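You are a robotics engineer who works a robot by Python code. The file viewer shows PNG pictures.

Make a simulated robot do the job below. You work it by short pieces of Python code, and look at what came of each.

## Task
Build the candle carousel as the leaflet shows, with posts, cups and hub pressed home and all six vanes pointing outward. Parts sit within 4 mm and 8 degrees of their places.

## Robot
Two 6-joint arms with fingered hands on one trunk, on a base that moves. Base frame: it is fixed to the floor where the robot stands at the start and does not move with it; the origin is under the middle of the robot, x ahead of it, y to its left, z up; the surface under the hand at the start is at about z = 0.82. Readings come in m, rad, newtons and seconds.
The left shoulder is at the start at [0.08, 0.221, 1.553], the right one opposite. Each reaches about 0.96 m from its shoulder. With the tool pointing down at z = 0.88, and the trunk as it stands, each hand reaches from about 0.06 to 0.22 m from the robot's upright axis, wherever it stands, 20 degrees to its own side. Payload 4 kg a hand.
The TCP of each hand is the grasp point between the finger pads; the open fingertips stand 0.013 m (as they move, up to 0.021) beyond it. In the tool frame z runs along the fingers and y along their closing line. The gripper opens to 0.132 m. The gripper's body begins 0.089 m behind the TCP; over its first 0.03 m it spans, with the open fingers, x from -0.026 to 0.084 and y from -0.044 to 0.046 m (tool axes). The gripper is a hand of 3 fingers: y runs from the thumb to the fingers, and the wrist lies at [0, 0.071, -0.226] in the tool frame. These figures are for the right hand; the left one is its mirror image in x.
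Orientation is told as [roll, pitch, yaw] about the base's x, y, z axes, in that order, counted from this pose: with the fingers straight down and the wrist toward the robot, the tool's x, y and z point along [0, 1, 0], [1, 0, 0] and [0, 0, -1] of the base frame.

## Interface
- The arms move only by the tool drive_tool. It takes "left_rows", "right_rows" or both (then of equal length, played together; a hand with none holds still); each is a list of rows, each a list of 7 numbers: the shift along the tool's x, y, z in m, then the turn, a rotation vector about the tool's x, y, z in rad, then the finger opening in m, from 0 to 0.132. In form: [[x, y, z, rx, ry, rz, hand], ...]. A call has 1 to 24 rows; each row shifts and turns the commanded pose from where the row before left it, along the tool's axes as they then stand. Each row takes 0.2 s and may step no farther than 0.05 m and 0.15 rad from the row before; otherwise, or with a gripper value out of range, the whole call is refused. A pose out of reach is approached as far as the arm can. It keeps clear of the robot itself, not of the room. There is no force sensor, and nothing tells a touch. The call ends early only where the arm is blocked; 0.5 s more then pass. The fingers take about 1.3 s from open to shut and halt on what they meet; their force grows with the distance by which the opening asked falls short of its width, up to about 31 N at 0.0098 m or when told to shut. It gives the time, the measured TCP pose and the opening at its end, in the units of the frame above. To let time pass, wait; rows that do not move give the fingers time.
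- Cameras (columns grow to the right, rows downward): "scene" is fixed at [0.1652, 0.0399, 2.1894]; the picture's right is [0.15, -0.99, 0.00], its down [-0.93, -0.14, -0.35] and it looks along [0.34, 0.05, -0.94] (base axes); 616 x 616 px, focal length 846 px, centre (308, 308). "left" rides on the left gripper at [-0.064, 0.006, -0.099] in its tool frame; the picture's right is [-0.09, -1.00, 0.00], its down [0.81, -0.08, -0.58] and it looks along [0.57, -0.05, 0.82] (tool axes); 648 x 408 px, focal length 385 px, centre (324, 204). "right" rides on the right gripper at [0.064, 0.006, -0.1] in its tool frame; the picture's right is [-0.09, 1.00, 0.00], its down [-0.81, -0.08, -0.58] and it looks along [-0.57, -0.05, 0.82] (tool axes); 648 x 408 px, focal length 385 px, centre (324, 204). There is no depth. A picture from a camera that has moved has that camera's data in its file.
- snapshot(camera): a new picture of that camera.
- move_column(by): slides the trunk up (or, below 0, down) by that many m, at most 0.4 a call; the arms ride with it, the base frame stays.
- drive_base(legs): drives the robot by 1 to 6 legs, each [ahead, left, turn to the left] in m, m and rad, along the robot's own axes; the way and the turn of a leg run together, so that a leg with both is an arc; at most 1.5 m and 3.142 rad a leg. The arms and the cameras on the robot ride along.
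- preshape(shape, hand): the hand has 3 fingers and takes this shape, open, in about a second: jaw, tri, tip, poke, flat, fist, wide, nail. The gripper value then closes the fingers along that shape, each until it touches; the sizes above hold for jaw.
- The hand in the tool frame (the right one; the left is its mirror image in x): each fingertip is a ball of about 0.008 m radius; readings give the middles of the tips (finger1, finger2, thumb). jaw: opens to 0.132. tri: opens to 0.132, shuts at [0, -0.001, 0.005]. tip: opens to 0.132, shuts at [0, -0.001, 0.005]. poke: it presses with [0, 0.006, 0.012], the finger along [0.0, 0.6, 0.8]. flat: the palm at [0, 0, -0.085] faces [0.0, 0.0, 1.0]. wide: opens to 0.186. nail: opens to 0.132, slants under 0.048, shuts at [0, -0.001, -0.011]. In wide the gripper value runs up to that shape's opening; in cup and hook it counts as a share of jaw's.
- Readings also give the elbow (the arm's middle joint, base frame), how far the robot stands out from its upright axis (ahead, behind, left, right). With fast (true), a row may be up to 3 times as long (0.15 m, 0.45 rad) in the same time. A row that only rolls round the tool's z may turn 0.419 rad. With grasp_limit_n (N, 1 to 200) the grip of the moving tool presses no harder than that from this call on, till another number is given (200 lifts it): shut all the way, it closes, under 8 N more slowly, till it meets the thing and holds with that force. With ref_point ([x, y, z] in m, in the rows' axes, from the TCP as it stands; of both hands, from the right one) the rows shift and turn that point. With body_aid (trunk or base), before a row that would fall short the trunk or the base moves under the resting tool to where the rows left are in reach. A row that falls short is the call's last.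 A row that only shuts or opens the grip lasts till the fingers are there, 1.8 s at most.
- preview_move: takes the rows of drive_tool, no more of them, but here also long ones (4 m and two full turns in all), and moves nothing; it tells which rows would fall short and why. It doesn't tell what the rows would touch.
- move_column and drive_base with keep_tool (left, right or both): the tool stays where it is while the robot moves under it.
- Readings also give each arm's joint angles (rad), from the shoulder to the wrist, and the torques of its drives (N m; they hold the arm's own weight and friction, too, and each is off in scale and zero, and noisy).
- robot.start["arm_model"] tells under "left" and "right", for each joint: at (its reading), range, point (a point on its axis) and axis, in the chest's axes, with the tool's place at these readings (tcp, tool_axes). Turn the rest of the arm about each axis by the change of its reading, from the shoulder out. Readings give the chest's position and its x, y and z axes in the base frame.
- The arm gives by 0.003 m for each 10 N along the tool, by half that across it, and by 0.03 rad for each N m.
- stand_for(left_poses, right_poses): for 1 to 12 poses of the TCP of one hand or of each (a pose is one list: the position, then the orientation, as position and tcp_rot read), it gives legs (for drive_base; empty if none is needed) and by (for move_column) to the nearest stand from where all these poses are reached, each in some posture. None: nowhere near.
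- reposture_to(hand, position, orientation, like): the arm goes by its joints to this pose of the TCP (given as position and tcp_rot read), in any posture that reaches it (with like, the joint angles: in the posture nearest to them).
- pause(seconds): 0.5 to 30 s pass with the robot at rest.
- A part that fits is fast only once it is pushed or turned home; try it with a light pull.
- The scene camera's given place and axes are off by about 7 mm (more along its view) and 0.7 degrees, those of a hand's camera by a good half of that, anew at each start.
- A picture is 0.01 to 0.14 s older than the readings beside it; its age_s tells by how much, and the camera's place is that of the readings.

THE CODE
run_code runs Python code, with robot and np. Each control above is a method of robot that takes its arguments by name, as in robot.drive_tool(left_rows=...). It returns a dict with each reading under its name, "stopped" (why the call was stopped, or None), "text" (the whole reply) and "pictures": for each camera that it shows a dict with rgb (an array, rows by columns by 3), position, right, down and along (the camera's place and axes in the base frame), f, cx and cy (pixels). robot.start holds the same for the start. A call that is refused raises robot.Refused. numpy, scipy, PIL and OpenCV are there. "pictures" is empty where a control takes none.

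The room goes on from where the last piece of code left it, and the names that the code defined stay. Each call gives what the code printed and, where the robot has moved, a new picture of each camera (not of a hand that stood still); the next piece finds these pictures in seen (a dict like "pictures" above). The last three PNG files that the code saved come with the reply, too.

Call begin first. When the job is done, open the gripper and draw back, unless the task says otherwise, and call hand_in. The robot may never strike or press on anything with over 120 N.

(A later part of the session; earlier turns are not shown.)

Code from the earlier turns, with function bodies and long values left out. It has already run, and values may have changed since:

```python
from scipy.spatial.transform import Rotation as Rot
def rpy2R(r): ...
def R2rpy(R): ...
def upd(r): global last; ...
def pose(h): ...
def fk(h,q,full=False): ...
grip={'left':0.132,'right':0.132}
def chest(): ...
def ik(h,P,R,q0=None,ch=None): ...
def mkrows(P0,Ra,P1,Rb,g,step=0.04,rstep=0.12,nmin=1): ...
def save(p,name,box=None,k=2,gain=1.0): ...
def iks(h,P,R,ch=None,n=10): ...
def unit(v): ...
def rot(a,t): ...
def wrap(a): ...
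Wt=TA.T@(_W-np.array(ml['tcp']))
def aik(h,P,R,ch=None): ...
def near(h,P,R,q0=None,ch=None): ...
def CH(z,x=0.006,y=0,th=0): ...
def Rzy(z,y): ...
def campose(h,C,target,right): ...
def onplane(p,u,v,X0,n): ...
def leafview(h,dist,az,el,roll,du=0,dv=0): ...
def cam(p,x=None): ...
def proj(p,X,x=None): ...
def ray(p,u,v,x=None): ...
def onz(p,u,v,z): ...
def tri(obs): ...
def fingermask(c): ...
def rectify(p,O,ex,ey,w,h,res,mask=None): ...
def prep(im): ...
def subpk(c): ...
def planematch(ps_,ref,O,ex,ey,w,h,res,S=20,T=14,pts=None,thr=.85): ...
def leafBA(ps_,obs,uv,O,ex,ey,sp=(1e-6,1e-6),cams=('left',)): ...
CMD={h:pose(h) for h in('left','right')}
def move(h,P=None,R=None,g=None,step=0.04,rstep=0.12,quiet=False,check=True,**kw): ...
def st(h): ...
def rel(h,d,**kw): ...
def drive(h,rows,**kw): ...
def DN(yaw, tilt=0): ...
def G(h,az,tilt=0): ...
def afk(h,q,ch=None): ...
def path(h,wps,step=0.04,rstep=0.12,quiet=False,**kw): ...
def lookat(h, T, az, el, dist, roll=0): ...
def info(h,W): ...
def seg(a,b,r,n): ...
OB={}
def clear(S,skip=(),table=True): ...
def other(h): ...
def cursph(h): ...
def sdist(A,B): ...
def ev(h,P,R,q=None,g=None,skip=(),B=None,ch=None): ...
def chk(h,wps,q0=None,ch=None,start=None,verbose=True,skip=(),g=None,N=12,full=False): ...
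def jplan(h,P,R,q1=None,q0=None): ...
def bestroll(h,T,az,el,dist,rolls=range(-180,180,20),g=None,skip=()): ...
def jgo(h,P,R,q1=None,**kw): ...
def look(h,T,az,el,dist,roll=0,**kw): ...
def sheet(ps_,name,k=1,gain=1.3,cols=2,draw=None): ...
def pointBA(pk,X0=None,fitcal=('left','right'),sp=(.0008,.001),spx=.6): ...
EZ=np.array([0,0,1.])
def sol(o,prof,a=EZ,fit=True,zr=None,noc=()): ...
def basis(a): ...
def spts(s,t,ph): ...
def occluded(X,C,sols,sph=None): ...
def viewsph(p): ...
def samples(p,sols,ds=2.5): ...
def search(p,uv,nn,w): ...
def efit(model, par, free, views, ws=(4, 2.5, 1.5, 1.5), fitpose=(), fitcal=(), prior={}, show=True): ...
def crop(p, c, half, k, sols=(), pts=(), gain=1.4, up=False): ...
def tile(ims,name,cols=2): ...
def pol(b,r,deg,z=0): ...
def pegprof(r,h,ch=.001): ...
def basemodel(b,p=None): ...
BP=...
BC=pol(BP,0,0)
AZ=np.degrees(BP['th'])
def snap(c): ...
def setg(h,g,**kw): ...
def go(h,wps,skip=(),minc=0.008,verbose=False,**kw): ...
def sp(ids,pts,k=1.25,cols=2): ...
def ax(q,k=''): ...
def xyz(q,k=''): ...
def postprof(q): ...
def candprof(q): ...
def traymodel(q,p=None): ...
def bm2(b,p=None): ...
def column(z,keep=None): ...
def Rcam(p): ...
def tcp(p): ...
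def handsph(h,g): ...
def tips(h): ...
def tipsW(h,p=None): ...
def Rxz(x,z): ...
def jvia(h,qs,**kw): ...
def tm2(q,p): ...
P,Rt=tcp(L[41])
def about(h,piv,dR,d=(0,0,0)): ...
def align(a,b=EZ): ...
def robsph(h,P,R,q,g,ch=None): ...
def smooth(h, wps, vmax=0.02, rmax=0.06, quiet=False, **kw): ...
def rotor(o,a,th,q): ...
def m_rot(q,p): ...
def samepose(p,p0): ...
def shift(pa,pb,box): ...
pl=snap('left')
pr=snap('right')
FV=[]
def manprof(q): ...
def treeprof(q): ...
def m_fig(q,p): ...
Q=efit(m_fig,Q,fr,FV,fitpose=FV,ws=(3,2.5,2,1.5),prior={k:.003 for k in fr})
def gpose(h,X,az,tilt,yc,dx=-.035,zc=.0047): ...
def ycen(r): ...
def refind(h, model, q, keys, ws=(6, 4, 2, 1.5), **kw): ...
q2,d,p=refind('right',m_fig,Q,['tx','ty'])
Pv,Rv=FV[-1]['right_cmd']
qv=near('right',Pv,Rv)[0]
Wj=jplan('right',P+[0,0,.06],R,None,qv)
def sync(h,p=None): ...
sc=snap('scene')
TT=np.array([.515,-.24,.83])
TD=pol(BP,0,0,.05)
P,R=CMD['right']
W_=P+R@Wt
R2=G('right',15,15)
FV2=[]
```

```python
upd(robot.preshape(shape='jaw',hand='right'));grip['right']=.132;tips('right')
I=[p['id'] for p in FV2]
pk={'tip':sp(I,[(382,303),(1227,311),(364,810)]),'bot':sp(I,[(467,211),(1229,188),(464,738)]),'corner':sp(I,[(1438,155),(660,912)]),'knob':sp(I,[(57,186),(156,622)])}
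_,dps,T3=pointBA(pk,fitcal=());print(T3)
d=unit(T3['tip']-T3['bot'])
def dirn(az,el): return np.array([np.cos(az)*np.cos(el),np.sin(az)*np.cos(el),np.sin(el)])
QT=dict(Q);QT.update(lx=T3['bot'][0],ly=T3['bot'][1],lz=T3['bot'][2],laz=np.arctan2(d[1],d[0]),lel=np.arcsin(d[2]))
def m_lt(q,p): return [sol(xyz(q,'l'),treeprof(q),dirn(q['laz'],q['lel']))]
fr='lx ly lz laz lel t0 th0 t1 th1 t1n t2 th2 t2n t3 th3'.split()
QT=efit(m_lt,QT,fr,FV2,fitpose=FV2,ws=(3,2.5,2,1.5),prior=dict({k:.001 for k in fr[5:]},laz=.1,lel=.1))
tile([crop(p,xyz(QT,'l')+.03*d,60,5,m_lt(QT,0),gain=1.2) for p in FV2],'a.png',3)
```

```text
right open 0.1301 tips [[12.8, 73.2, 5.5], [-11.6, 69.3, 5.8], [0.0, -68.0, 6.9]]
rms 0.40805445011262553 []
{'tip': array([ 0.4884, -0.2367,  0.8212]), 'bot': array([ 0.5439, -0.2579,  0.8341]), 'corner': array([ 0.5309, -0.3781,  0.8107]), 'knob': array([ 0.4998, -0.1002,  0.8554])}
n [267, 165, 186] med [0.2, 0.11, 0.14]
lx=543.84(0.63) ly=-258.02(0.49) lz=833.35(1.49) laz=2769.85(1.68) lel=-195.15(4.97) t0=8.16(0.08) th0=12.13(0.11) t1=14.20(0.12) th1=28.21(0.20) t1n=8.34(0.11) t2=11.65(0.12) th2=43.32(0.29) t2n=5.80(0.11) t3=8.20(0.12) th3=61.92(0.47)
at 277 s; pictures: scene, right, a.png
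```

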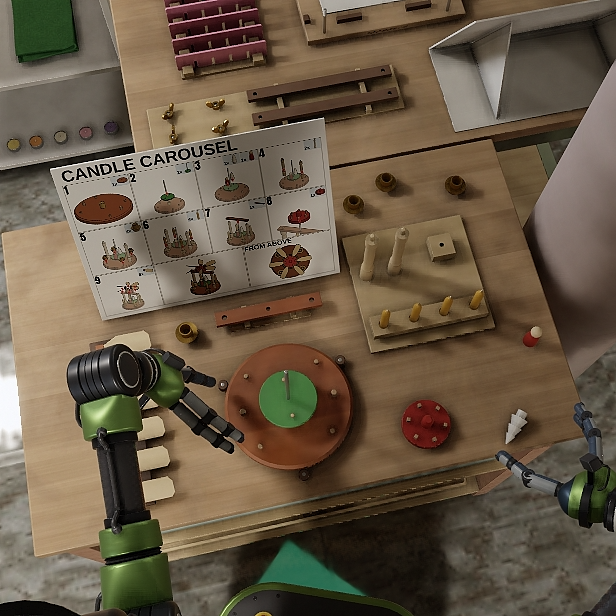

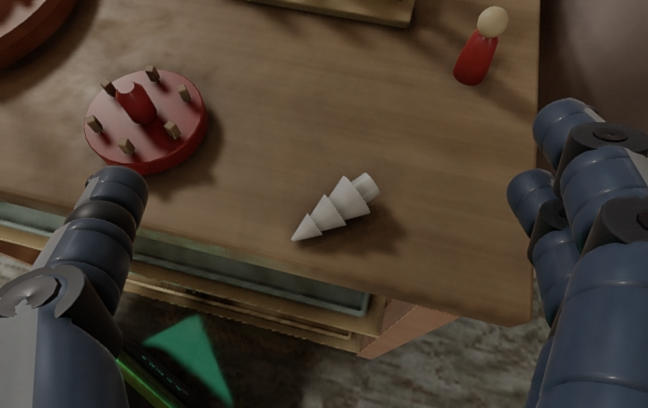

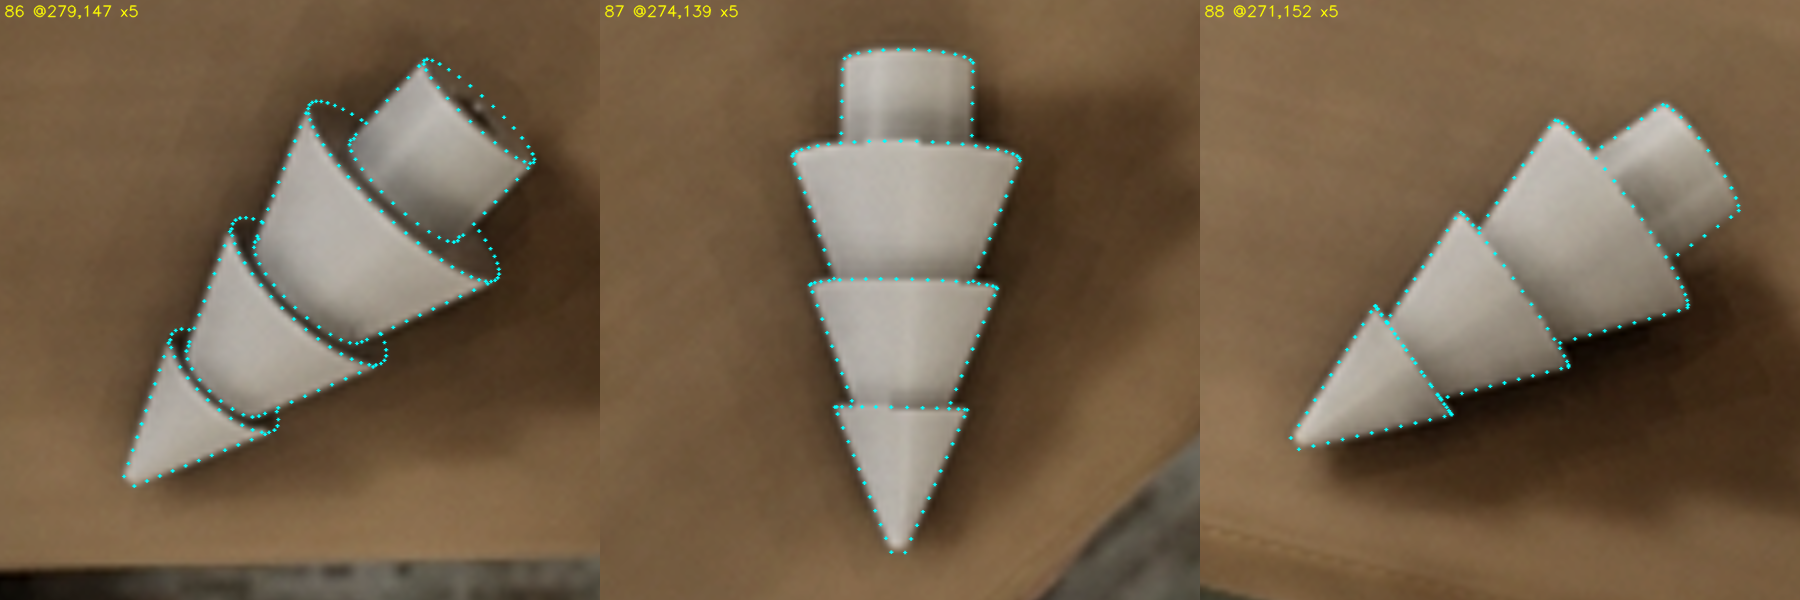

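```python
for k in 't0 th0 t1 th1 t1n t2 th2 t2n t3 th3'.split(): Q[k]=QT[k]
OB['hub']=(.4998,-.1002,.039,.81,.857)
setg('right',.09,grasp_limit_n=10);upd(robot.pause(seconds=1));tips('right')
TIPF=np.array([-.012,.053,.006])
def rimpose(azi,r,z=.8775):
    R=G('right',30+.6*(azi-205),68);X=np.array([BP['x']+r*np.cos(np.radians(azi)),BP['y']+r*np.sin(np.radians(azi)),z]);return X-R@TIPF,R
q=near('right',*CMD['right'])[0]
for azi in(160,175,190,205,220,235,250):
    P,R=rimpose(azi,.054);q,m,c=ev('right',P,R,q,skip=('rotor',));S=robsph('right',P,R,q,.09);S=np.delete(S,[12,13,14,15],0);print(azi,np.round(q,2),round(m,2),c,round(clear(S)['rotor'],4))
```

```text
right open 0.0899 tips [[11.4, 52.9, 5.1], [-11.8, 52.7, 5.3], [0.1, -54.2, 3.9]]
160 [-1.13  0.06  1.18  1.5   0.33  0.43] 0.74 (0.005, 'other') 0.0086
175 [-1.06 -0.05  1.3   1.33  0.11  0.52] 0.81 (0.024, 'base') 0.0086
190 [-0.95 -0.14  1.39  1.72 -0.15  0.05] 0.92 (0.024, 'base') 0.0086
205 [-0.8  -0.19  1.43  1.57 -0.44  0.12] 0.97 (0.024, 'base') 0.0086
220 [-0.63 -0.19  1.44  1.48 -0.75  0.09] 0.96 (0.024, 'base') 0.0086
235 [-0.47 -0.16  1.41  1.41 -1.05  0.05] 0.96 (0.017, 'peg-135') 0.0086
250 [-0.35 -0.09  1.34  1.34 -1.31 -0.01] 0.7 (0.016, 'peg-135') 0.0086
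at 280 s; pictures: scene, right
```

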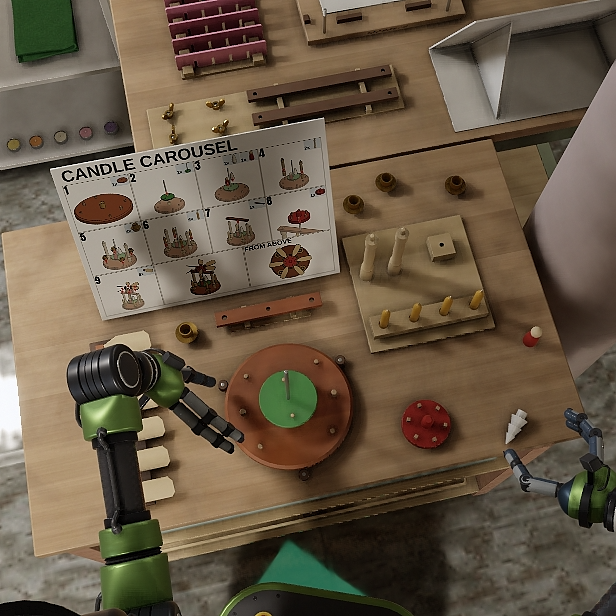

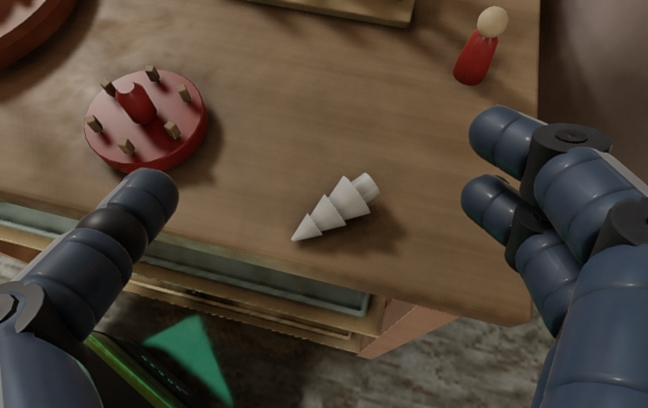

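```python
TIPF=np.array([-.012,.053,.0053])
def m_rot(q,p): return basemodel(BP)+rotor(xyz(q,'r'),ax(q,'r'),q['rth'],q)
def locate(p,model=None,q=None,ws=(6,4,2.5,1.5),show=False):
    efit(model or m_rot,q or Q,[],[p],fitpose=[p],ws=ws,show=show);return p
P,R=rimpose(197,.063)
Pa=P-.05*unit(R[:,2]*[1,1,0])+[0,0,.07]
go('right',[(CMD['right'][0]+[0,0,.03],CMD['right'][1]),(Pa,R)],minc=.03)
smooth('right',[(P,R)])
pr=locate(snap('right'),show=True);pl=locate(snap('left'),show=True)
Pt,Rt=tcp(pr);print('true-cmd',(Pt-P)*1e3,'tip',Pt+Rt@TIPF-BC,np.hypot(*(Pt+Rt@TIPF-BC)[:2]))
tile([crop(pl,(324,204),(220,204),2,m_rot(Q,0),up=True,pts=tipsW('right',pr)),crop(pr,(324,204),(220,204),2,m_rot(Q,0),pts=tipsW('right',pr))],'a.png',2)
```

```text
Traceback (most recent call last):
  File "code70", line 8, in <module>
    go('right',[(CMD['right'][0]+[0,0,.03],CMD['right'][1]),(Pa,R)],minc=.03)
    ~~^^^^^^^^^^^^^^^^^^^^^^^^^^^^^^^^^^^^^^^^^^^^^^^^^^^^^^^^^^^^^^^^^^^^^^^
  File "code28", line 5, in go
    raise Exception('plan refused: margin %.2f clear %s jump %.2f'%(mm,cl,jump))
Exception: plan refused: margin -0.00 clear (0.026, 'other') jump 0.27
at 280 s; pictures: none, as the robot has not moved
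```

```python
print(near('right',*CMD['right']),CMD['right'][0])
for azi in(197,205):
    P,R=rimpose(azi,.063);print(aik('right',P,R)[:2],P)
    Pa=P-.02*unit(R[:,2]*[1,1,0])+[0,0,.05];print(aik('right',Pa,R)[:2],ev('right',Pa,R))
    print(chk('right',jplan('right',Pa,R,aik('right',Pa,R)[0][0]),verbose=False,full=True,N=2))
```

```text
(array([ 0.6485, -0.0635,  1.5697,  1.0519, -1.9693,  0.0122]), 0.03787711202184285) [ 0.4759 -0.2676  0.9413]
[(array([-0.8976, -0.1819,  1.428 ,  1.6423, -0.266 ,  0.0971]), 0.9699052224587602), (array([-0.8976, -0.1819,  1.428 , -1.4993,  0.266 , -3.0445]), -0.042536086619954006)] [0.4121 0.1532 0.8906]
[(array([-0.9311, -0.2756,  1.6634,  1.1052, -0.2617,  0.661 ]), 0.8763620503814251), (array([-0.9311, -0.2756,  1.6634, -2.0364,  0.2617, -2.4806]), 0.5214130925743454)] (array([-0.9311, -0.2756,  1.6634,  1.1052, -0.2617,  0.661 ]), 0.8763620503814251, (0.009, 'other'))
(0.08256609016074679, (0.007, 'other'), np.float64(0.04943609016074668))
[(array([-0.8092, -0.2053,  1.4489,  1.5766, -0.4293,  0.1088]), 0.946669607872106), (array([-0.8092, -0.2053,  1.4489, -1.565 ,  0.4293, -3.0328]), -0.03085275041372526)] [0.4113 0.1429 0.8906]
[(array([-0.8315, -0.3023,  1.6846,  1.2736, -0.4281,  0.4476]), 0.8496289798382768), (array([-0.8315, -0.3023,  1.6846, -1.868 ,  0.4281, -2.694 ]), 0.3079306973028464)] (array([-0.8315, -0.3023,  1.6846,  1.2736, -0.4281,  0.4476]), 0.8496289798382768, (0.013, 'other'))
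(0.08033623168342907, (0.012, 'other'), np.float64(0.04720623168342897))
at 280 s; pictures: none, as the robot has not moved
```

```python
LOBS=CMD['left']
go('left',[(LOBS[0]+[.0,.045,.02],LOBS[1])])
P,R=rimpose(197,.063);Pa=P-.02*unit(R[:,2]*[1,1,0])+[0,0,.05]
jgo('right',Pa,R,aik('right',Pa,R)[0][0],minc=.03,step=.03,rstep=.09)
smooth('right',[(P,R)])
pr=locate(snap('right'),show=True);pl=locate(snap('left'),show=True)
Pt,Rt=tcp(pr);print('true-cmd',(Pt-P)*1e3,'tip',Pt+Rt@TIPF-BC,np.hypot(*(Pt+Rt@TIPF-BC)[:2]))
tile([crop(pl,(324,204),(220,204),2,m_rot(Q,0),up=True,pts=tipsW('right',pr)),crop(pr,(324,204),(220,204),2,m_rot(Q,0),pts=tipsW('right',pr))],'a.png',2)
```

```text
left t 281.0 P [0.4475 0.2671 0.9492] err mm [-5.2  1.6  0.6] mrad [-1.  1. -1.] open 0.1318 q [ 0.47  0.01  1.74  0.42 -1.54 -2.68] cz 1.4947
Traceback (most recent call last):
  File "code72", line 5, in <module>
    jgo('right',Pa,R,aik('right',Pa,R)[0][0],minc=.03,step=.03,rstep=.09)
    ~~~^^^^^^^^^^^^^^^^^^^^^^^^^^^^^^^^^^^^^^^^^^^^^^^^^^^^^^^^^^^^^^^^^^
  File "code21", line 2, in jgo
    def jgo(h,P,R,q1=None,**kw): return go(h,jplan(h,P,R,q1),**kw)
                                        ~~^^^^^^^^^^^^^^^^^^^^^^^^
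  File "code28", line 5, in go
    raise Exception('plan refused: margin %.2f clear %s jump %.2f'%(mm,cl,jump))
Exception: plan refused: margin 0.06 clear (0.02, 'rotor') jump 0.03
at 281 s; pictures: scene, left
```

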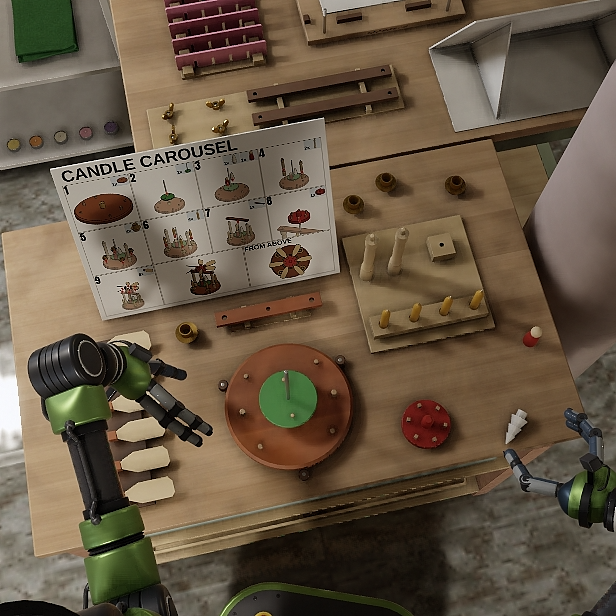

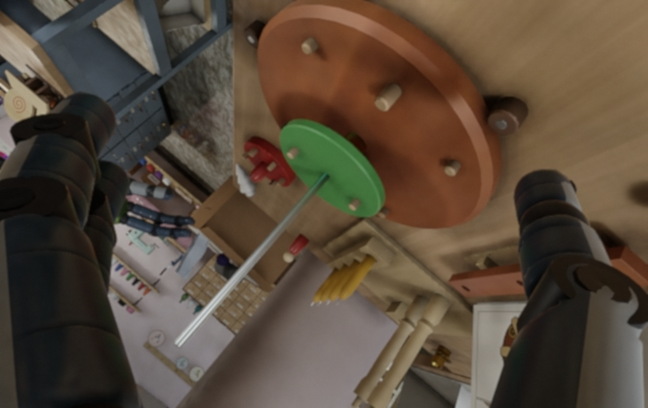

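```python
Pm,Rm=np.array([.43,-.05,.97]),G('right',35,62)
jgo('right',Pm,Rm,minc=.03,step=.03,rstep=.09)
go('right',[(Pa,R)],minc=.03,step=.025,rstep=.06,verbose=True)
smooth('right',[(P,R)])
pr=locate(snap('right'),show=True);pl=locate(snap('left'),show=True)
Pt,Rt=tcp(pr);print('true-cmd',(Pt-P)*1e3,'tip',Pt+Rt@TIPF-BC,np.hypot(*(Pt+Rt@TIPF-BC)[:2]))
tile([crop(pl,(324,204),(220,204),2,m_rot(Q,0),up=True,pts=tipsW('right',pr)),crop(pr,(324,204),(220,204),2,m_rot(Q,0),pts=tipsW('right',pr))],'a.png',2)
```

```text
right t 283.4 P [ 0.4333 -0.0512  0.9698] err mm [ 3.3 -1.2 -0.2] mrad [-3.  2. -0.] open 0.0899 q [ 0.01 -0.4   1.92  1.2  -1.38  0.35] cz 1.4942
wp [0.394  0.1447 0.9406] q [-0.93 -0.28  1.66  1.11 -0.27  0.66] margin 0.88 min 0.67 jump 0.1 clear (0.043, 'other')
right t 286.1 P [0.3959 0.1448 0.9401] err mm [ 1.9  0.1 -0.5] mrad [ 2. -0. -3.] open 0.0899 q [-0.94 -0.28  1.67  1.11 -0.25  0.66] cz 1.493
right t 287.5 P [0.4146 0.1531 0.8901] err mm [ 2.5 -0.1 -0.5] mrad [ 3. -3. -3.] open 0.0899 q [-0.9  -0.19  1.44  1.65 -0.26  0.09] cz 1.493
n [401] med [0.29]
n [450] med [0.38]
true-cmd [3.6996 0.4163 0.1205] tip [-0.0566 -0.018   0.0342] 0.0594326554446972
at 288 s; pictures: scene, right, a.png
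```

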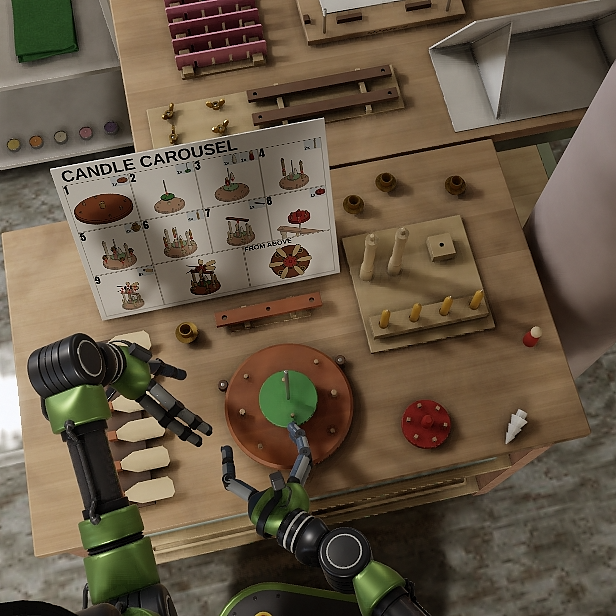

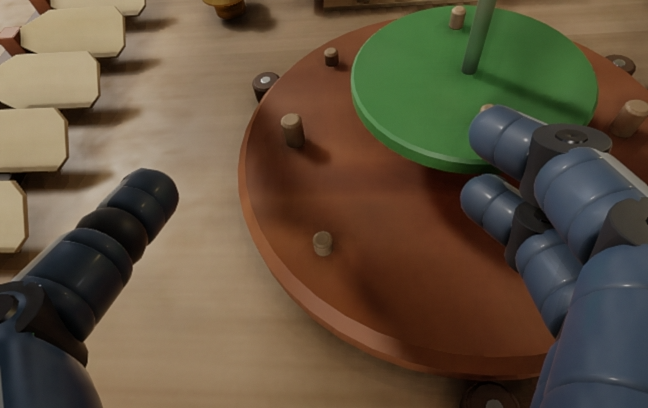

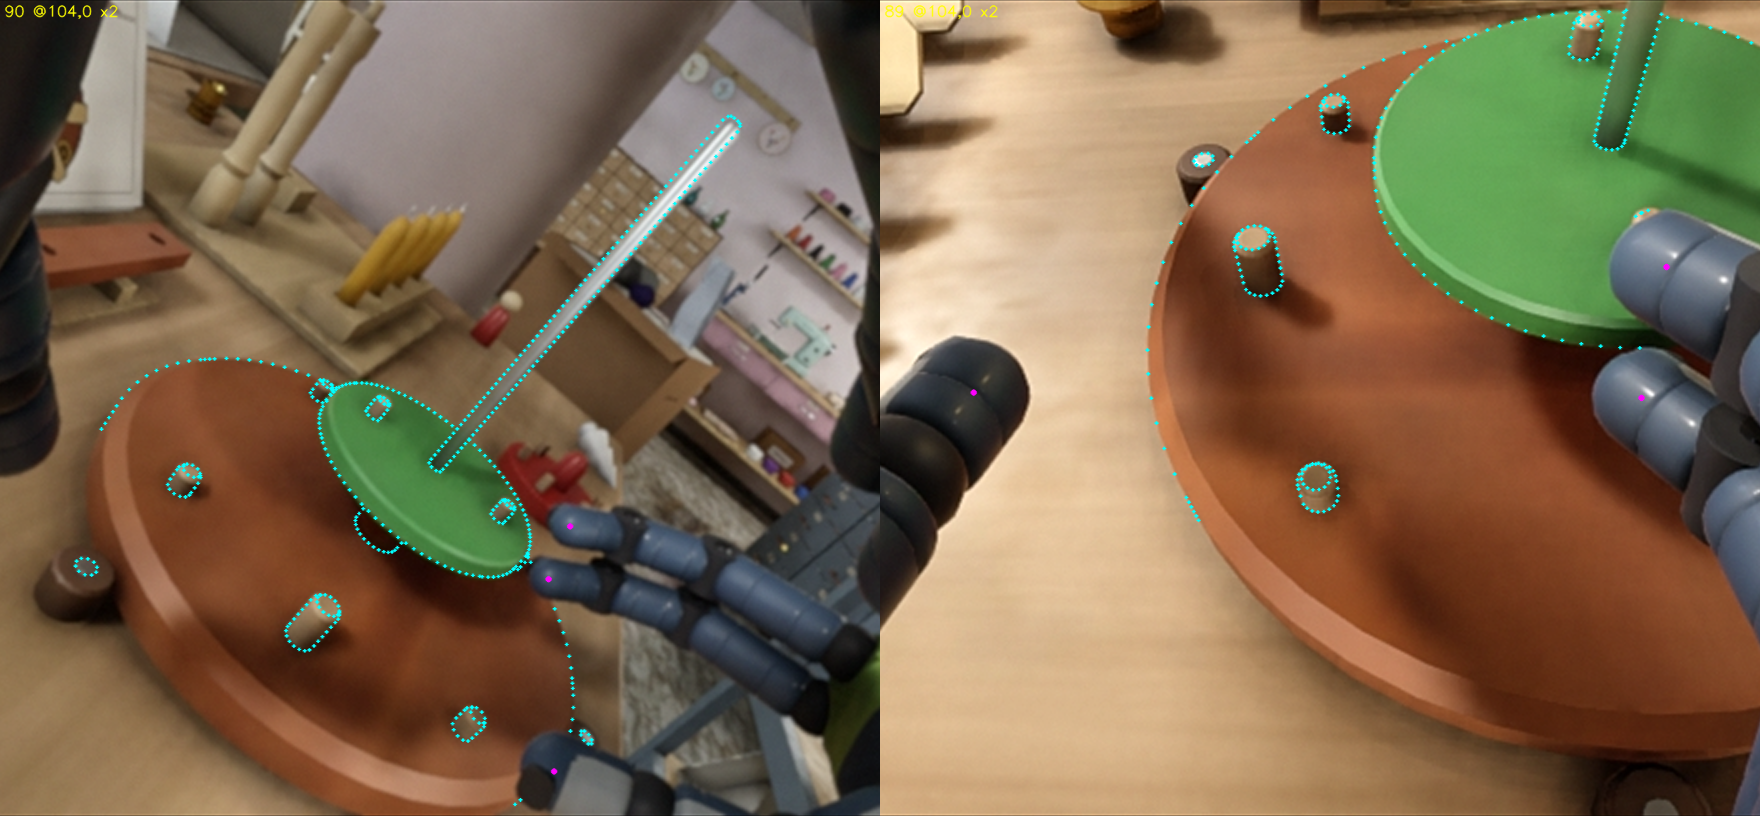

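```python
CMD['right']=(Pt,CMD['right'][1])
def pegangle(ps_,q=None):
    q=q or Q;best=[];a=ax(q,'r');e1,e2=basis(a)
    for th in np.arange(0,180,1.):
        d=np.cos(np.radians(th))*e1+np.sin(np.radians(th))*e2;s=0
        for p in ps_:
            for sg in(1,-1):
                for hh in(.002,.005,.007):
                    u,v=proj(p,xyz(q,'r')+sg*q['dP']*d+hh*a)
                    if 2<u<645 and 2<v<405: c=p['rgb'][int(v+.5)-1:int(v+.5)+2,int(u+.5)-1:int(u+.5)+2].reshape(-1,3).mean(0);s+=(c[0]-c[1])/(c.sum()+20)
        best.append(s)
    return float(np.argmax(np.convolve(np.r_[best[-3:],best,best[:3]],np.ones(7),'valid')))
def stroke(a0,a1,r=.0545):
    path('right',[rimpose(a0,.058),rimpose(a0,r)],step=.002,quiet=True)
    s=.5-.5*np.cos(np.pi*np.arange(1,21)/20)
    path('right',[rimpose(a0+(a1-a0)*t,r) for t in s],quiet=True)
    p=snap('right');path('right',[rimpose(a1,.063)],step=.003,quiet=True);return p
plref=pl
p=stroke(197,252);locate(p);Pt,Rt=tcp(p);print('tip r at end',np.hypot(*(Pt+Rt@TIPF-BC)[:2]))
pl=snap('left');samepose(pl,plref);print(pegangle([plref]),pegangle([pl]))
upd(robot.pause(seconds=1));pl=snap('left');samepose(pl,plref);print(pegangle([pl]))
```

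```text
tip r at end 0.054893168399489524
22.0 39.0
39.0
at 295 s; pictures: scene, right
```

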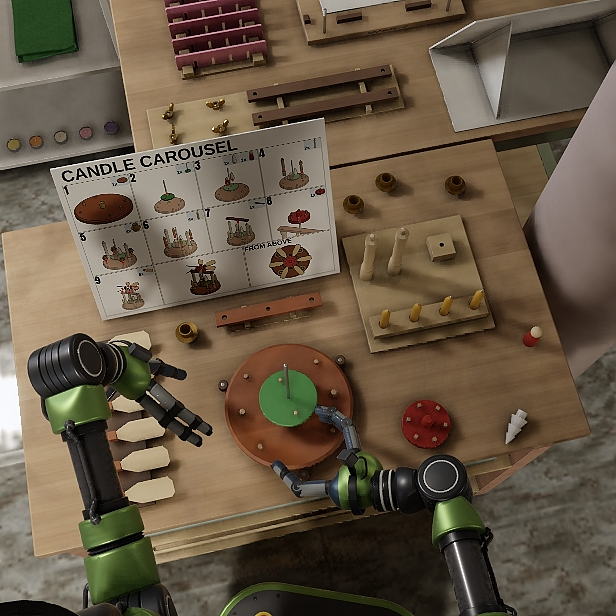

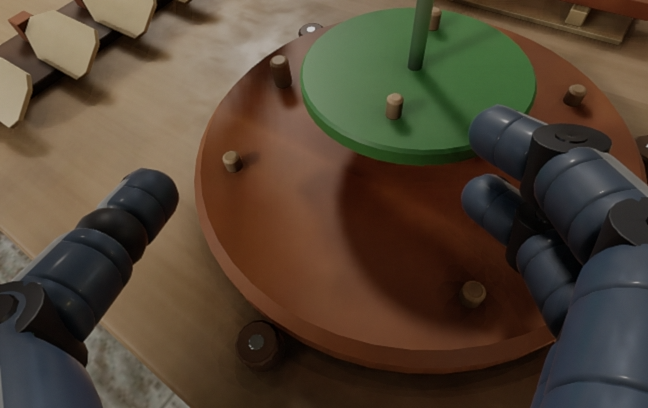

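```python
def rotfit(views,th=None,show=True):
    global Q
    q=dict(Q)
    if th is not None: q['rth']=np.radians(th)
    q=efit(m_rot,q,['rx','ry','rz','ra','rb','rth'],views,fitpose=views,ws=(8,5,3,2,1.5),prior=dict(rth=.1,ra=.05,rb=.05,rx=.002,ry=.002,rz=.001),show=show)
    Q=q;return q
rotfit([pl,snap('right')],39)
def back(a0,a1): path('right',[rimpose(a,.064) for a in np.linspace(a0,a1,9)],quiet=True)
back(252,197)
p=stroke(197,252,.0532)
pl=snap('left');samepose(pl,plref);th=pegangle([pl]);print(th);rotfit([pl,snap('right')],th)
```

```text
n [430, 378] med [0.45, 0.26]
rx=496.67(0.08) ry=124.13(0.09) rz=880.75(0.09) ra=20.20(1.37) rb=-13.58(2.23) rth=631.57(4.10)
84.0
n [422, 423] med [0.48, 0.32]
rx=496.71(0.08) ry=124.98(0.08) rz=881.04(0.09) ra=7.46(1.40) rb=19.90(2.11) rth=1456.95(2.75)
at 304 s; pictures: scene
```

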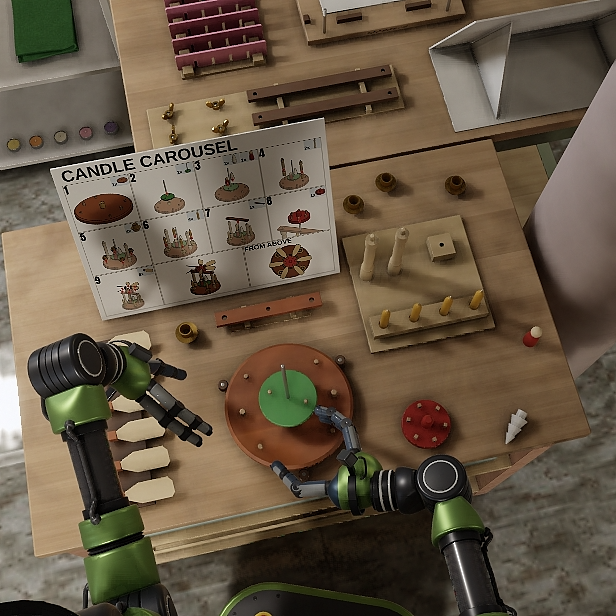

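```python
tot=83.5;a1_=252
for i in range(4):
    rem=201-tot
    if rem<4: break
    span=min(55,rem/.85+2);back(a1_,197);a1_=197+span
    stroke(197,a1_,.053)
    pl=snap('left');samepose(pl,plref);th=pegangle([pl]);tot+=(th-tot)%180 if (th-tot)%180<150 else (th-tot)%180-180;print(span,th,tot)
rotfit([pl,snap('right')],tot)
```

```text
55 136.0 136.0
55 159.0 159.0
51.411764705882355 23.0 203.0
n [473, 452] med [0.34, 0.25]
rx=496.11(0.07) ry=124.70(0.07) rz=881.12(0.07) ra=39.63(1.03) rb=27.71(1.50) rth=3471.36(2.37)
at 333 s; pictures: scene, right
```

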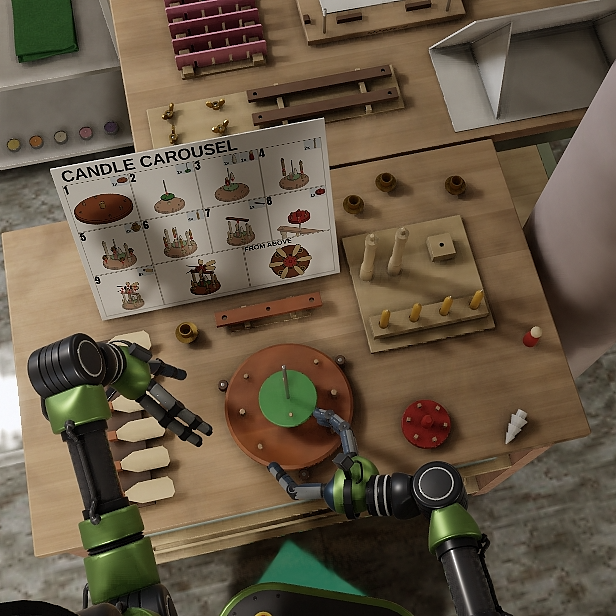

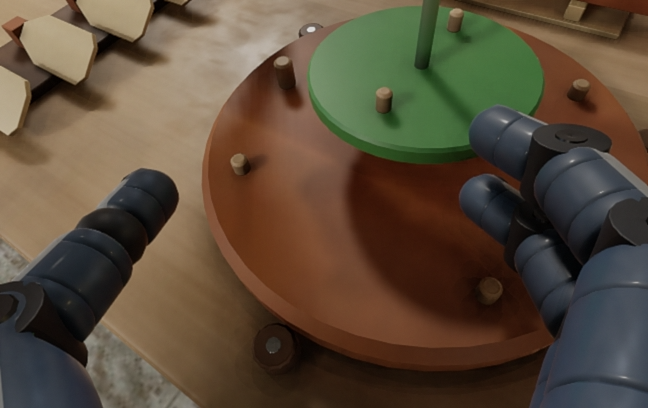

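```python
OB['spindle']=(BP['x']+.004,BP['y']+.003,.008,.82,1.035)
P,R=CMD['right'];smooth('right',[(P-.04*unit(R[:,2]*[1,1,0])+[0,0,.03],R)])
go('right',[(np.array([.45,-.10,1.0]),G('right',40,55))],minc=.02,step=.025,rstep=.08)
def treegrasp(q,gam=np.radians(10)):
    d=dirn(q['laz'],q['lel']);dd=dirn(q['laz'],q['lel']+.03);rad=unit(np.cross(-EZ,d))
    y=rad*np.cos(gam)+dd*np.sin(gam);x=dd*np.cos(gam)-rad*np.sin(gam);R=np.array([x,y,np.cross(x,y)]).T@rot([1,0,0],-.03)
    return xyz(q,'l')+d*.0275-R@np.array([0,0,.0047])+[0,0,.0008],R
QT['lz']=.834
Pg,Rg=treegrasp(QT);print(Pg,R2rpy(Rg))
for cz in(1.45,1.49,1.52,1.55):
    print(cz,[[(np.round(q,2),round(m,2)) for q,m in aik('right',Pg+[0,0,dz],Rg,CH(cz))[:1]] for dz in(0,.06,.12)])
```

```text
right t 334.4 P [0.4035 0.0596 0.9209] err mm [-2.  -1.7  0.3] mrad [-2.  5.  2.] open 0.0896 q [-0.25 -0.24  1.59  1.31 -1.4   0.07] cz 1.493
right t 336.6 P [ 0.448  -0.1007  0.9993] err mm [-2.  -0.7 -0.7] mrad [ 6. -1. -3.] open 0.0896 q [ 0.2  -0.28  1.98  1.13 -1.74  0.48] cz 1.493
[ 0.518  -0.2481  0.8341] [-0.1626 -0.0011  1.3761]
1.45 [[(array([-0.12,  0.1 ,  1.51, -0.71, -1.68, -1.25]), 0.33)], [(array([-0.12,  0.1 ,  1.68, -0.73, -1.81, -1.37]), 0.2)], [(array([-0.12,  0.13,  1.82, -0.77, -1.94, -1.49]), 0.07)]]
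1.49 [[(array([-0.12,  0.11,  1.37, -0.71, -1.59, -1.18]), 0.42)], [(array([-0.12,  0.09,  1.57, -0.72, -1.72, -1.29]), 0.28)], [(array([-0.12,  0.11,  1.73, -0.74, -1.85, -1.41]), 0.15)]]
1.52 [[(array([-0.12,  0.13,  1.26, -0.71, -1.52, -1.11]), 0.49)], [(array([-0.12,  0.1 ,  1.48, -0.71, -1.66, -1.24]), 0.35)], [(array([-0.12,  0.1 ,  1.66, -0.73, -1.79, -1.35]), 0.22)]]
1.55 [[(array([-0.12,  0.16,  1.13, -0.71, -1.44, -1.05]), 0.57)], [(array([-0.12,  0.11,  1.37, -0.71, -1.59, -1.18]), 0.42)], [(array([-0.12,  0.09,  1.57, -0.72, -1.72, -1.29]), 0.28)]]
at 337 s; pictures: scene, right
```

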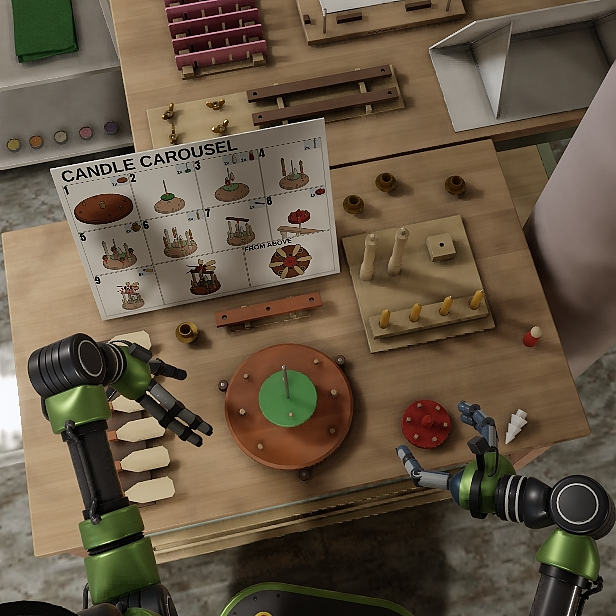

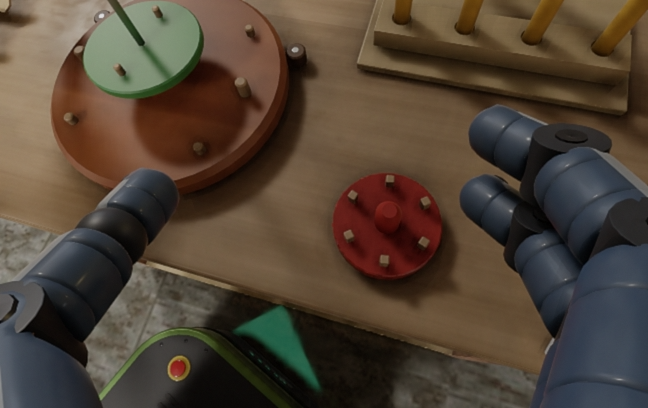

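```python
Ph=Pg+[0,0,.12]
jgo('right',Ph,Rg,aik('right',Ph,Rg)[0][0],minc=.035,step=.03,rstep=.09)
setg('right',.05,grasp_limit_n=10);upd(robot.pause(seconds=.5));tips('right')
smooth('right',[(Pg+[0,0,.035],Rg)],vmax=.012)
p=snap('right')
q2=efit(m_lt,QT,['lx','ly','lz','laz'],[p],ws=(7,4,2,1.5),prior=dict(laz=.05,lz=.0015));Pt,Rt=tcp(p)
print('cmd-true',(CMD['right'][0]-Pt)*1e3,'read-true',(pose('right')[0]-Pt)*1e3,Rot.from_matrix(Rt@Rg.T).as_rotvec()*1e3)
tile([crop(p,(324,204),(324,204),2,m_lt(q2,0),pts=tipsW('right',p))],'a.png',1)
```

```text
right t 346.5 P [ 0.5145 -0.2496  0.9533] err mm [-3.5 -1.5 -0.8] mrad [3. 3. 1.] open 0.0896 q [-0.11  0.1   1.74 -0.74 -1.85 -1.41] cz 1.4935
right open 0.0504 tips [[11.3, 33.3, 4.9], [-11.9, 33.4, 5.0], [-0.7, -34.3, 3.9]]
right t 351.4 P [ 0.517  -0.2487  0.869 ] err mm [-1.  -0.6 -0.1] mrad [4. 1. 1.] open 0.0504 q [-0.11  0.09  1.5  -0.71 -1.66 -1.25] cz 1.4935
n [234] med [0.1]
lx=545.13(0.11) ly=-258.85(0.06) lz=833.05(0.16) laz=2770.05(1.40)
cmd-true [0.9006 0.835  1.5837] read-true [-0.0521  0.2129  1.4783] [5.0474 3.4024 2.232 ]
at 351 s; pictures: scene, right, a.png
```

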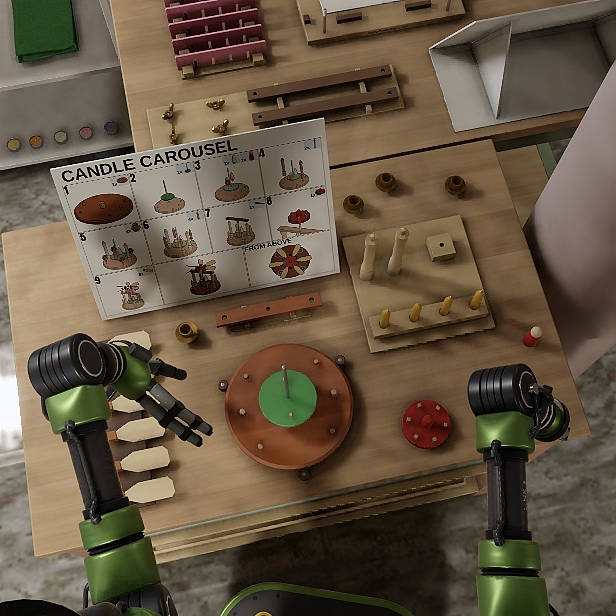

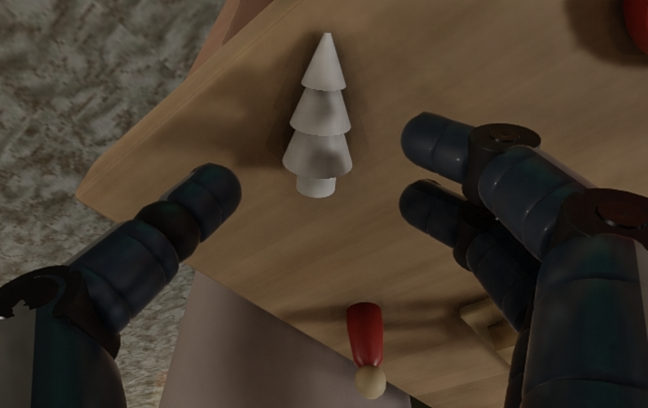

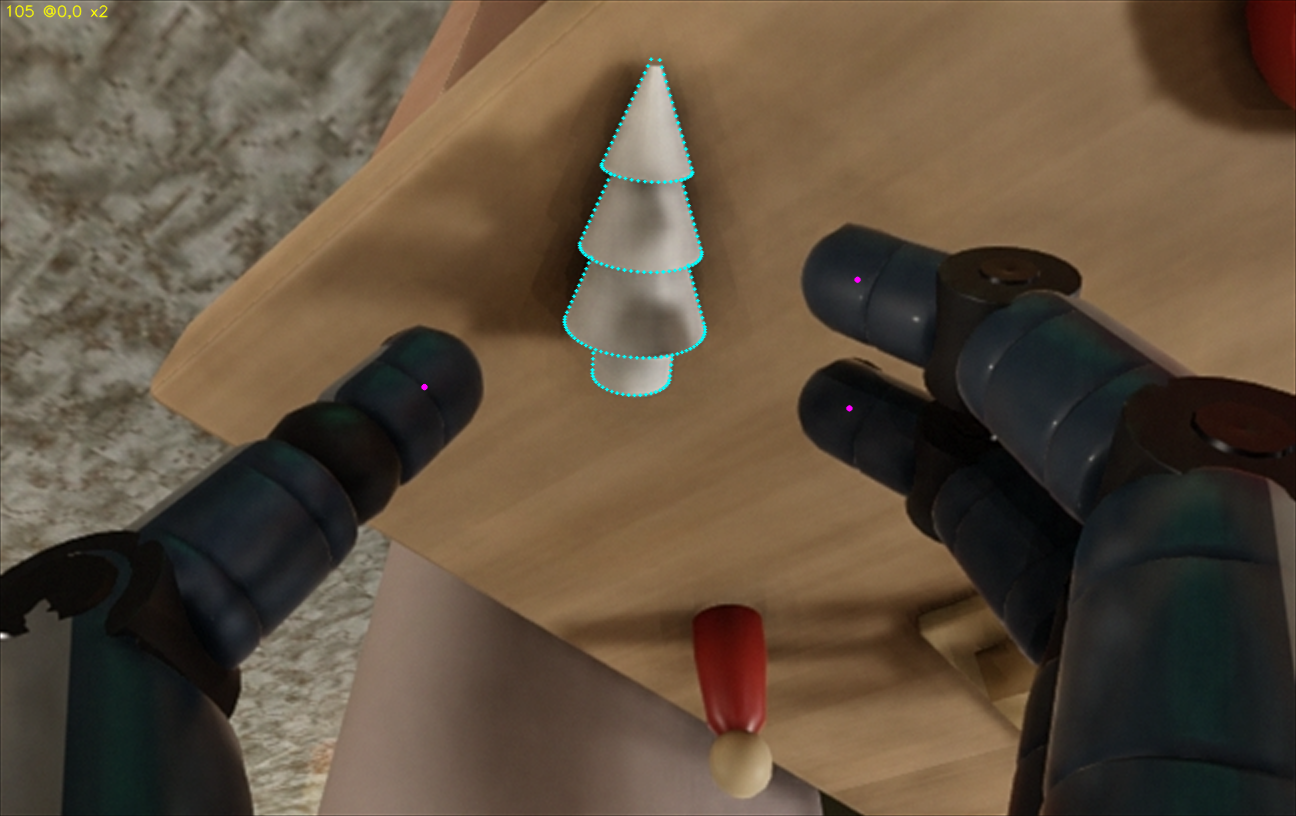

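```python
Pg2,Rg2=treegrasp(q2);off=CMD['right'][0]-Pt
smooth('right',[(Pg2+off+[0,0,.005],Rg2)],vmax=.008)
setg('right',.036)
p=snap('right');q2=efit(m_lt,q2,['lx','ly','lz','laz'],[p],ws=(7,4,2,1.5),prior=dict(laz=.05,lz=.0015));Pt,Rt=tcp(p)
Pg2,Rg2=treegrasp(q2);print('go',(Pg2-Pt)*1e3)
move('right',CMD['right'][0]+Pg2-Pt,Rg2,step=.002)
ims=[]
for g in(.028,.024,.0205,.017):
    setg('right',g,grasp_limit_n=5);upd(robot.pause(seconds=.5));tips('right');ims.append(crop(snap('right'),(322,170),110,3.2,gain=2))
tile(ims,'a.png',2)
```

```text
right t 353.0 P [ 0.517  -0.2494  0.8382] err mm [-3.1 -1.3 -1.5] mrad [3. 3. 1.] open 0.0504 q [-0.11  0.11  1.39 -0.7  -1.59 -1.19] cz 1.4935
n [260] med [0.14]
lx=542.98(0.09) ly=-259.73(0.05) lz=833.88(0.11) laz=2770.17(1.20)
go [ 0.8227 -0.2571 -3.6864]
right t 355.2 P [ 0.5193 -0.249   0.8359] err mm [-1.7 -0.7 -0.2] mrad [5. 3. 1.] open 0.0356 q [-0.11  0.11  1.38 -0.7  -1.59 -1.18] cz 1.4935
right open 0.0285 tips [[11.6, 20.9, 5.4], [-12.7, 22.3, 5.1], [0.0, -23.2, 3.9]]
right open 0.0247 tips [[12.3, 19.1, 5.7], [-11.9, 19.7, 4.9], [0.3, -22.1, 3.8]]
right open 0.0203 tips [[13.0, 16.5, 5.4], [-12.6, 18.2, 4.9], [0.0, -19.5, 4.0]]
right open 0.0189 tips [[11.6, 17.3, 5.4], [-12.0, 17.8, 5.5], [0.0, -17.2, 3.9]]
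at 361 s; pictures: scene, right, a.png
```

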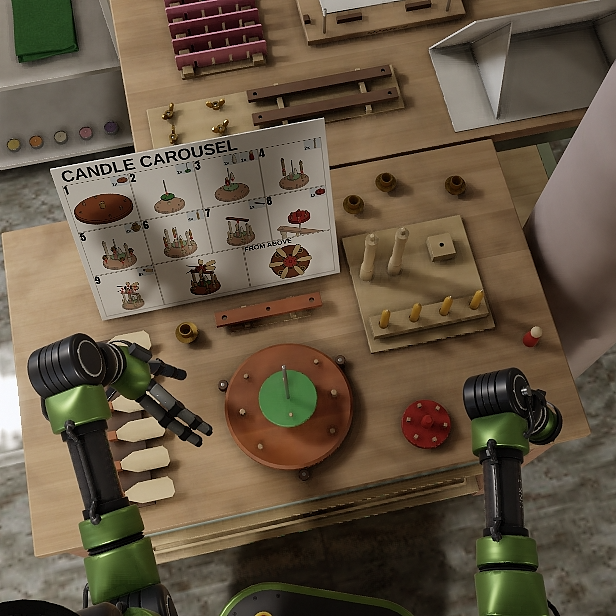

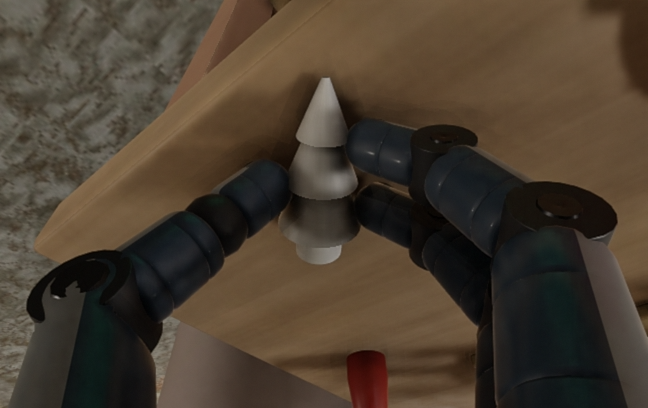

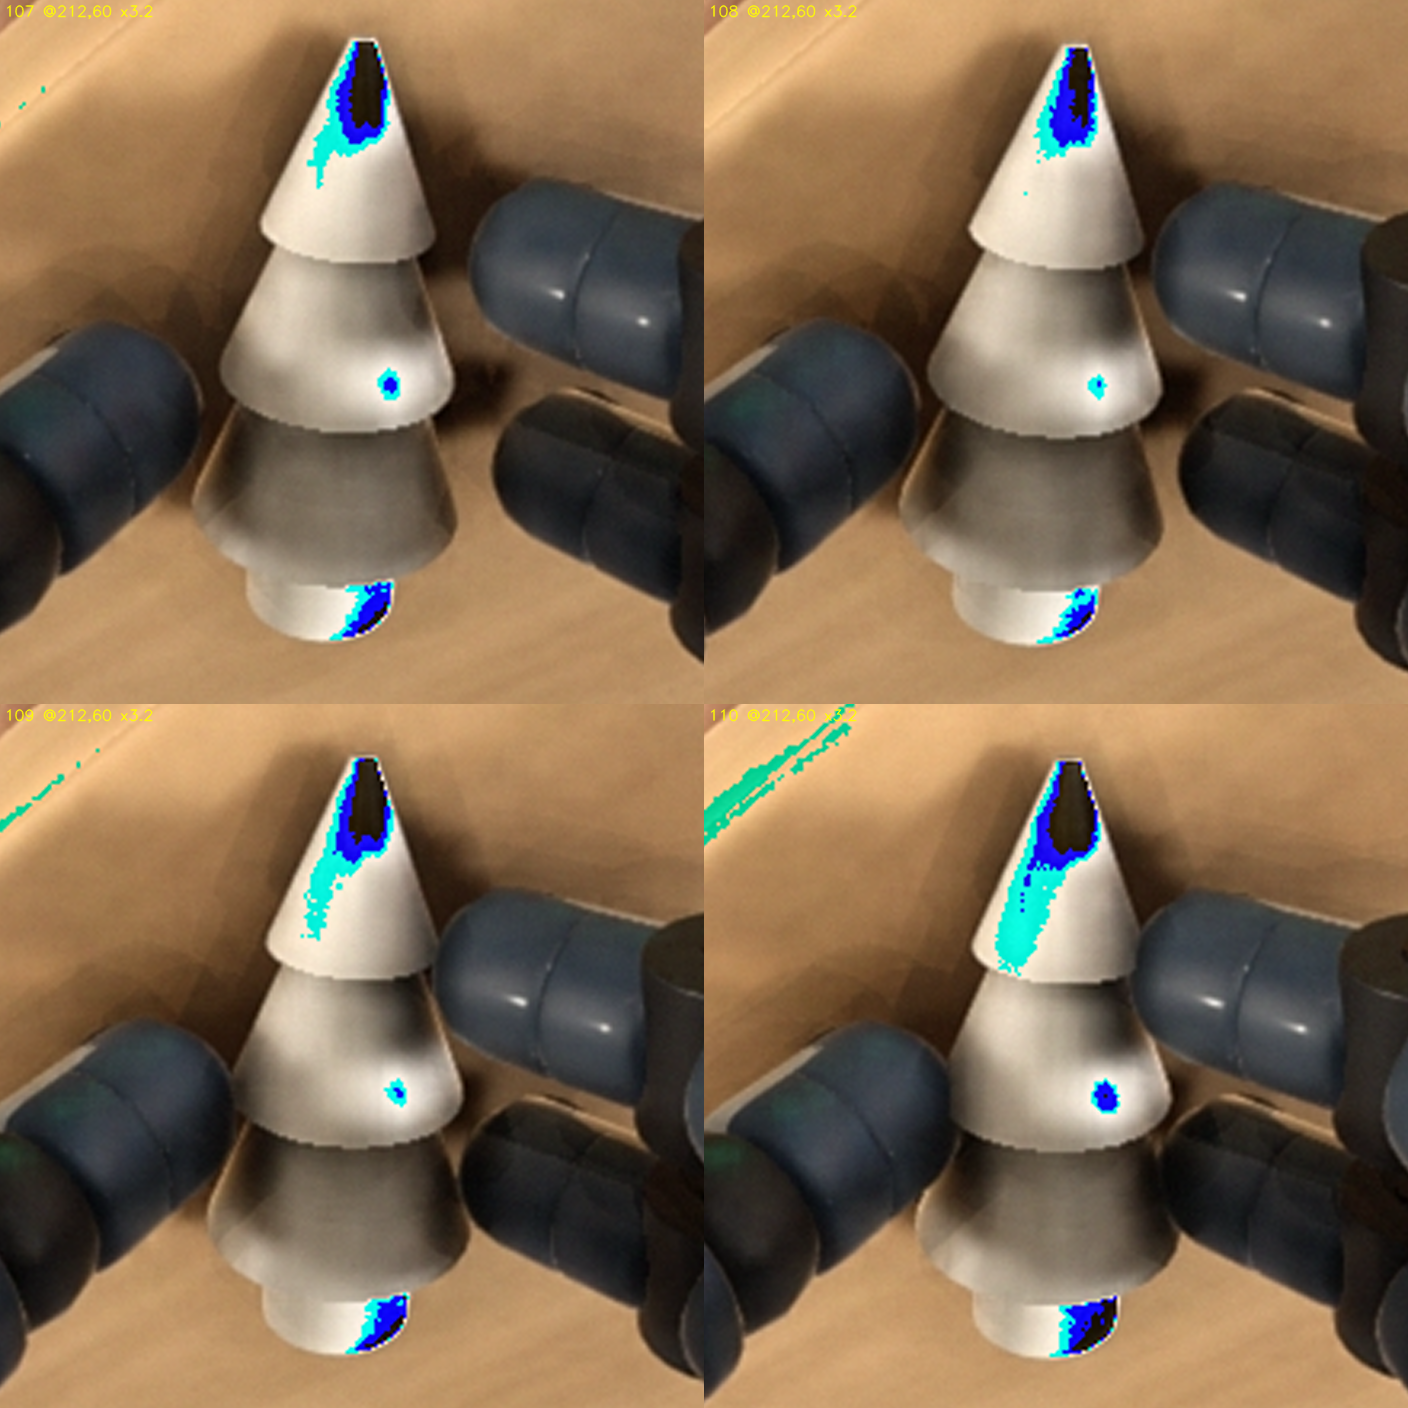

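```python
setg('right',.0135,grasp_limit_n=5);upd(robot.pause(seconds=.5));tips('right');pa=snap('right')
rel('right',[0,0,.008],step=.002);upd(robot.pause(seconds=1));tips('right');pb=snap('right')
tile([crop(x,(322,170),110,3.2,gain=1.6) for x in(pa,pb)],'a.png',2)
```

```text
right open 0.019 tips [[12.5, 15.6, 4.3], [-12.0, 17.8, 5.5], [0.0, -17.2, 3.9]]
right t 362.9 P [ 0.5175 -0.2495  0.8421] err mm [-3.5 -1.2 -2. ] mrad [3. 3. 1.] open 0.019 q [-0.11  0.11  1.41 -0.7  -1.6  -1.2 ] cz 1.4935
right open 0.019 tips [[12.5, 15.6, 4.3], [-12.0, 17.8, 5.5], [0.0, -17.2, 3.9]]
at 364 s; pictures: scene, right, a.png
```

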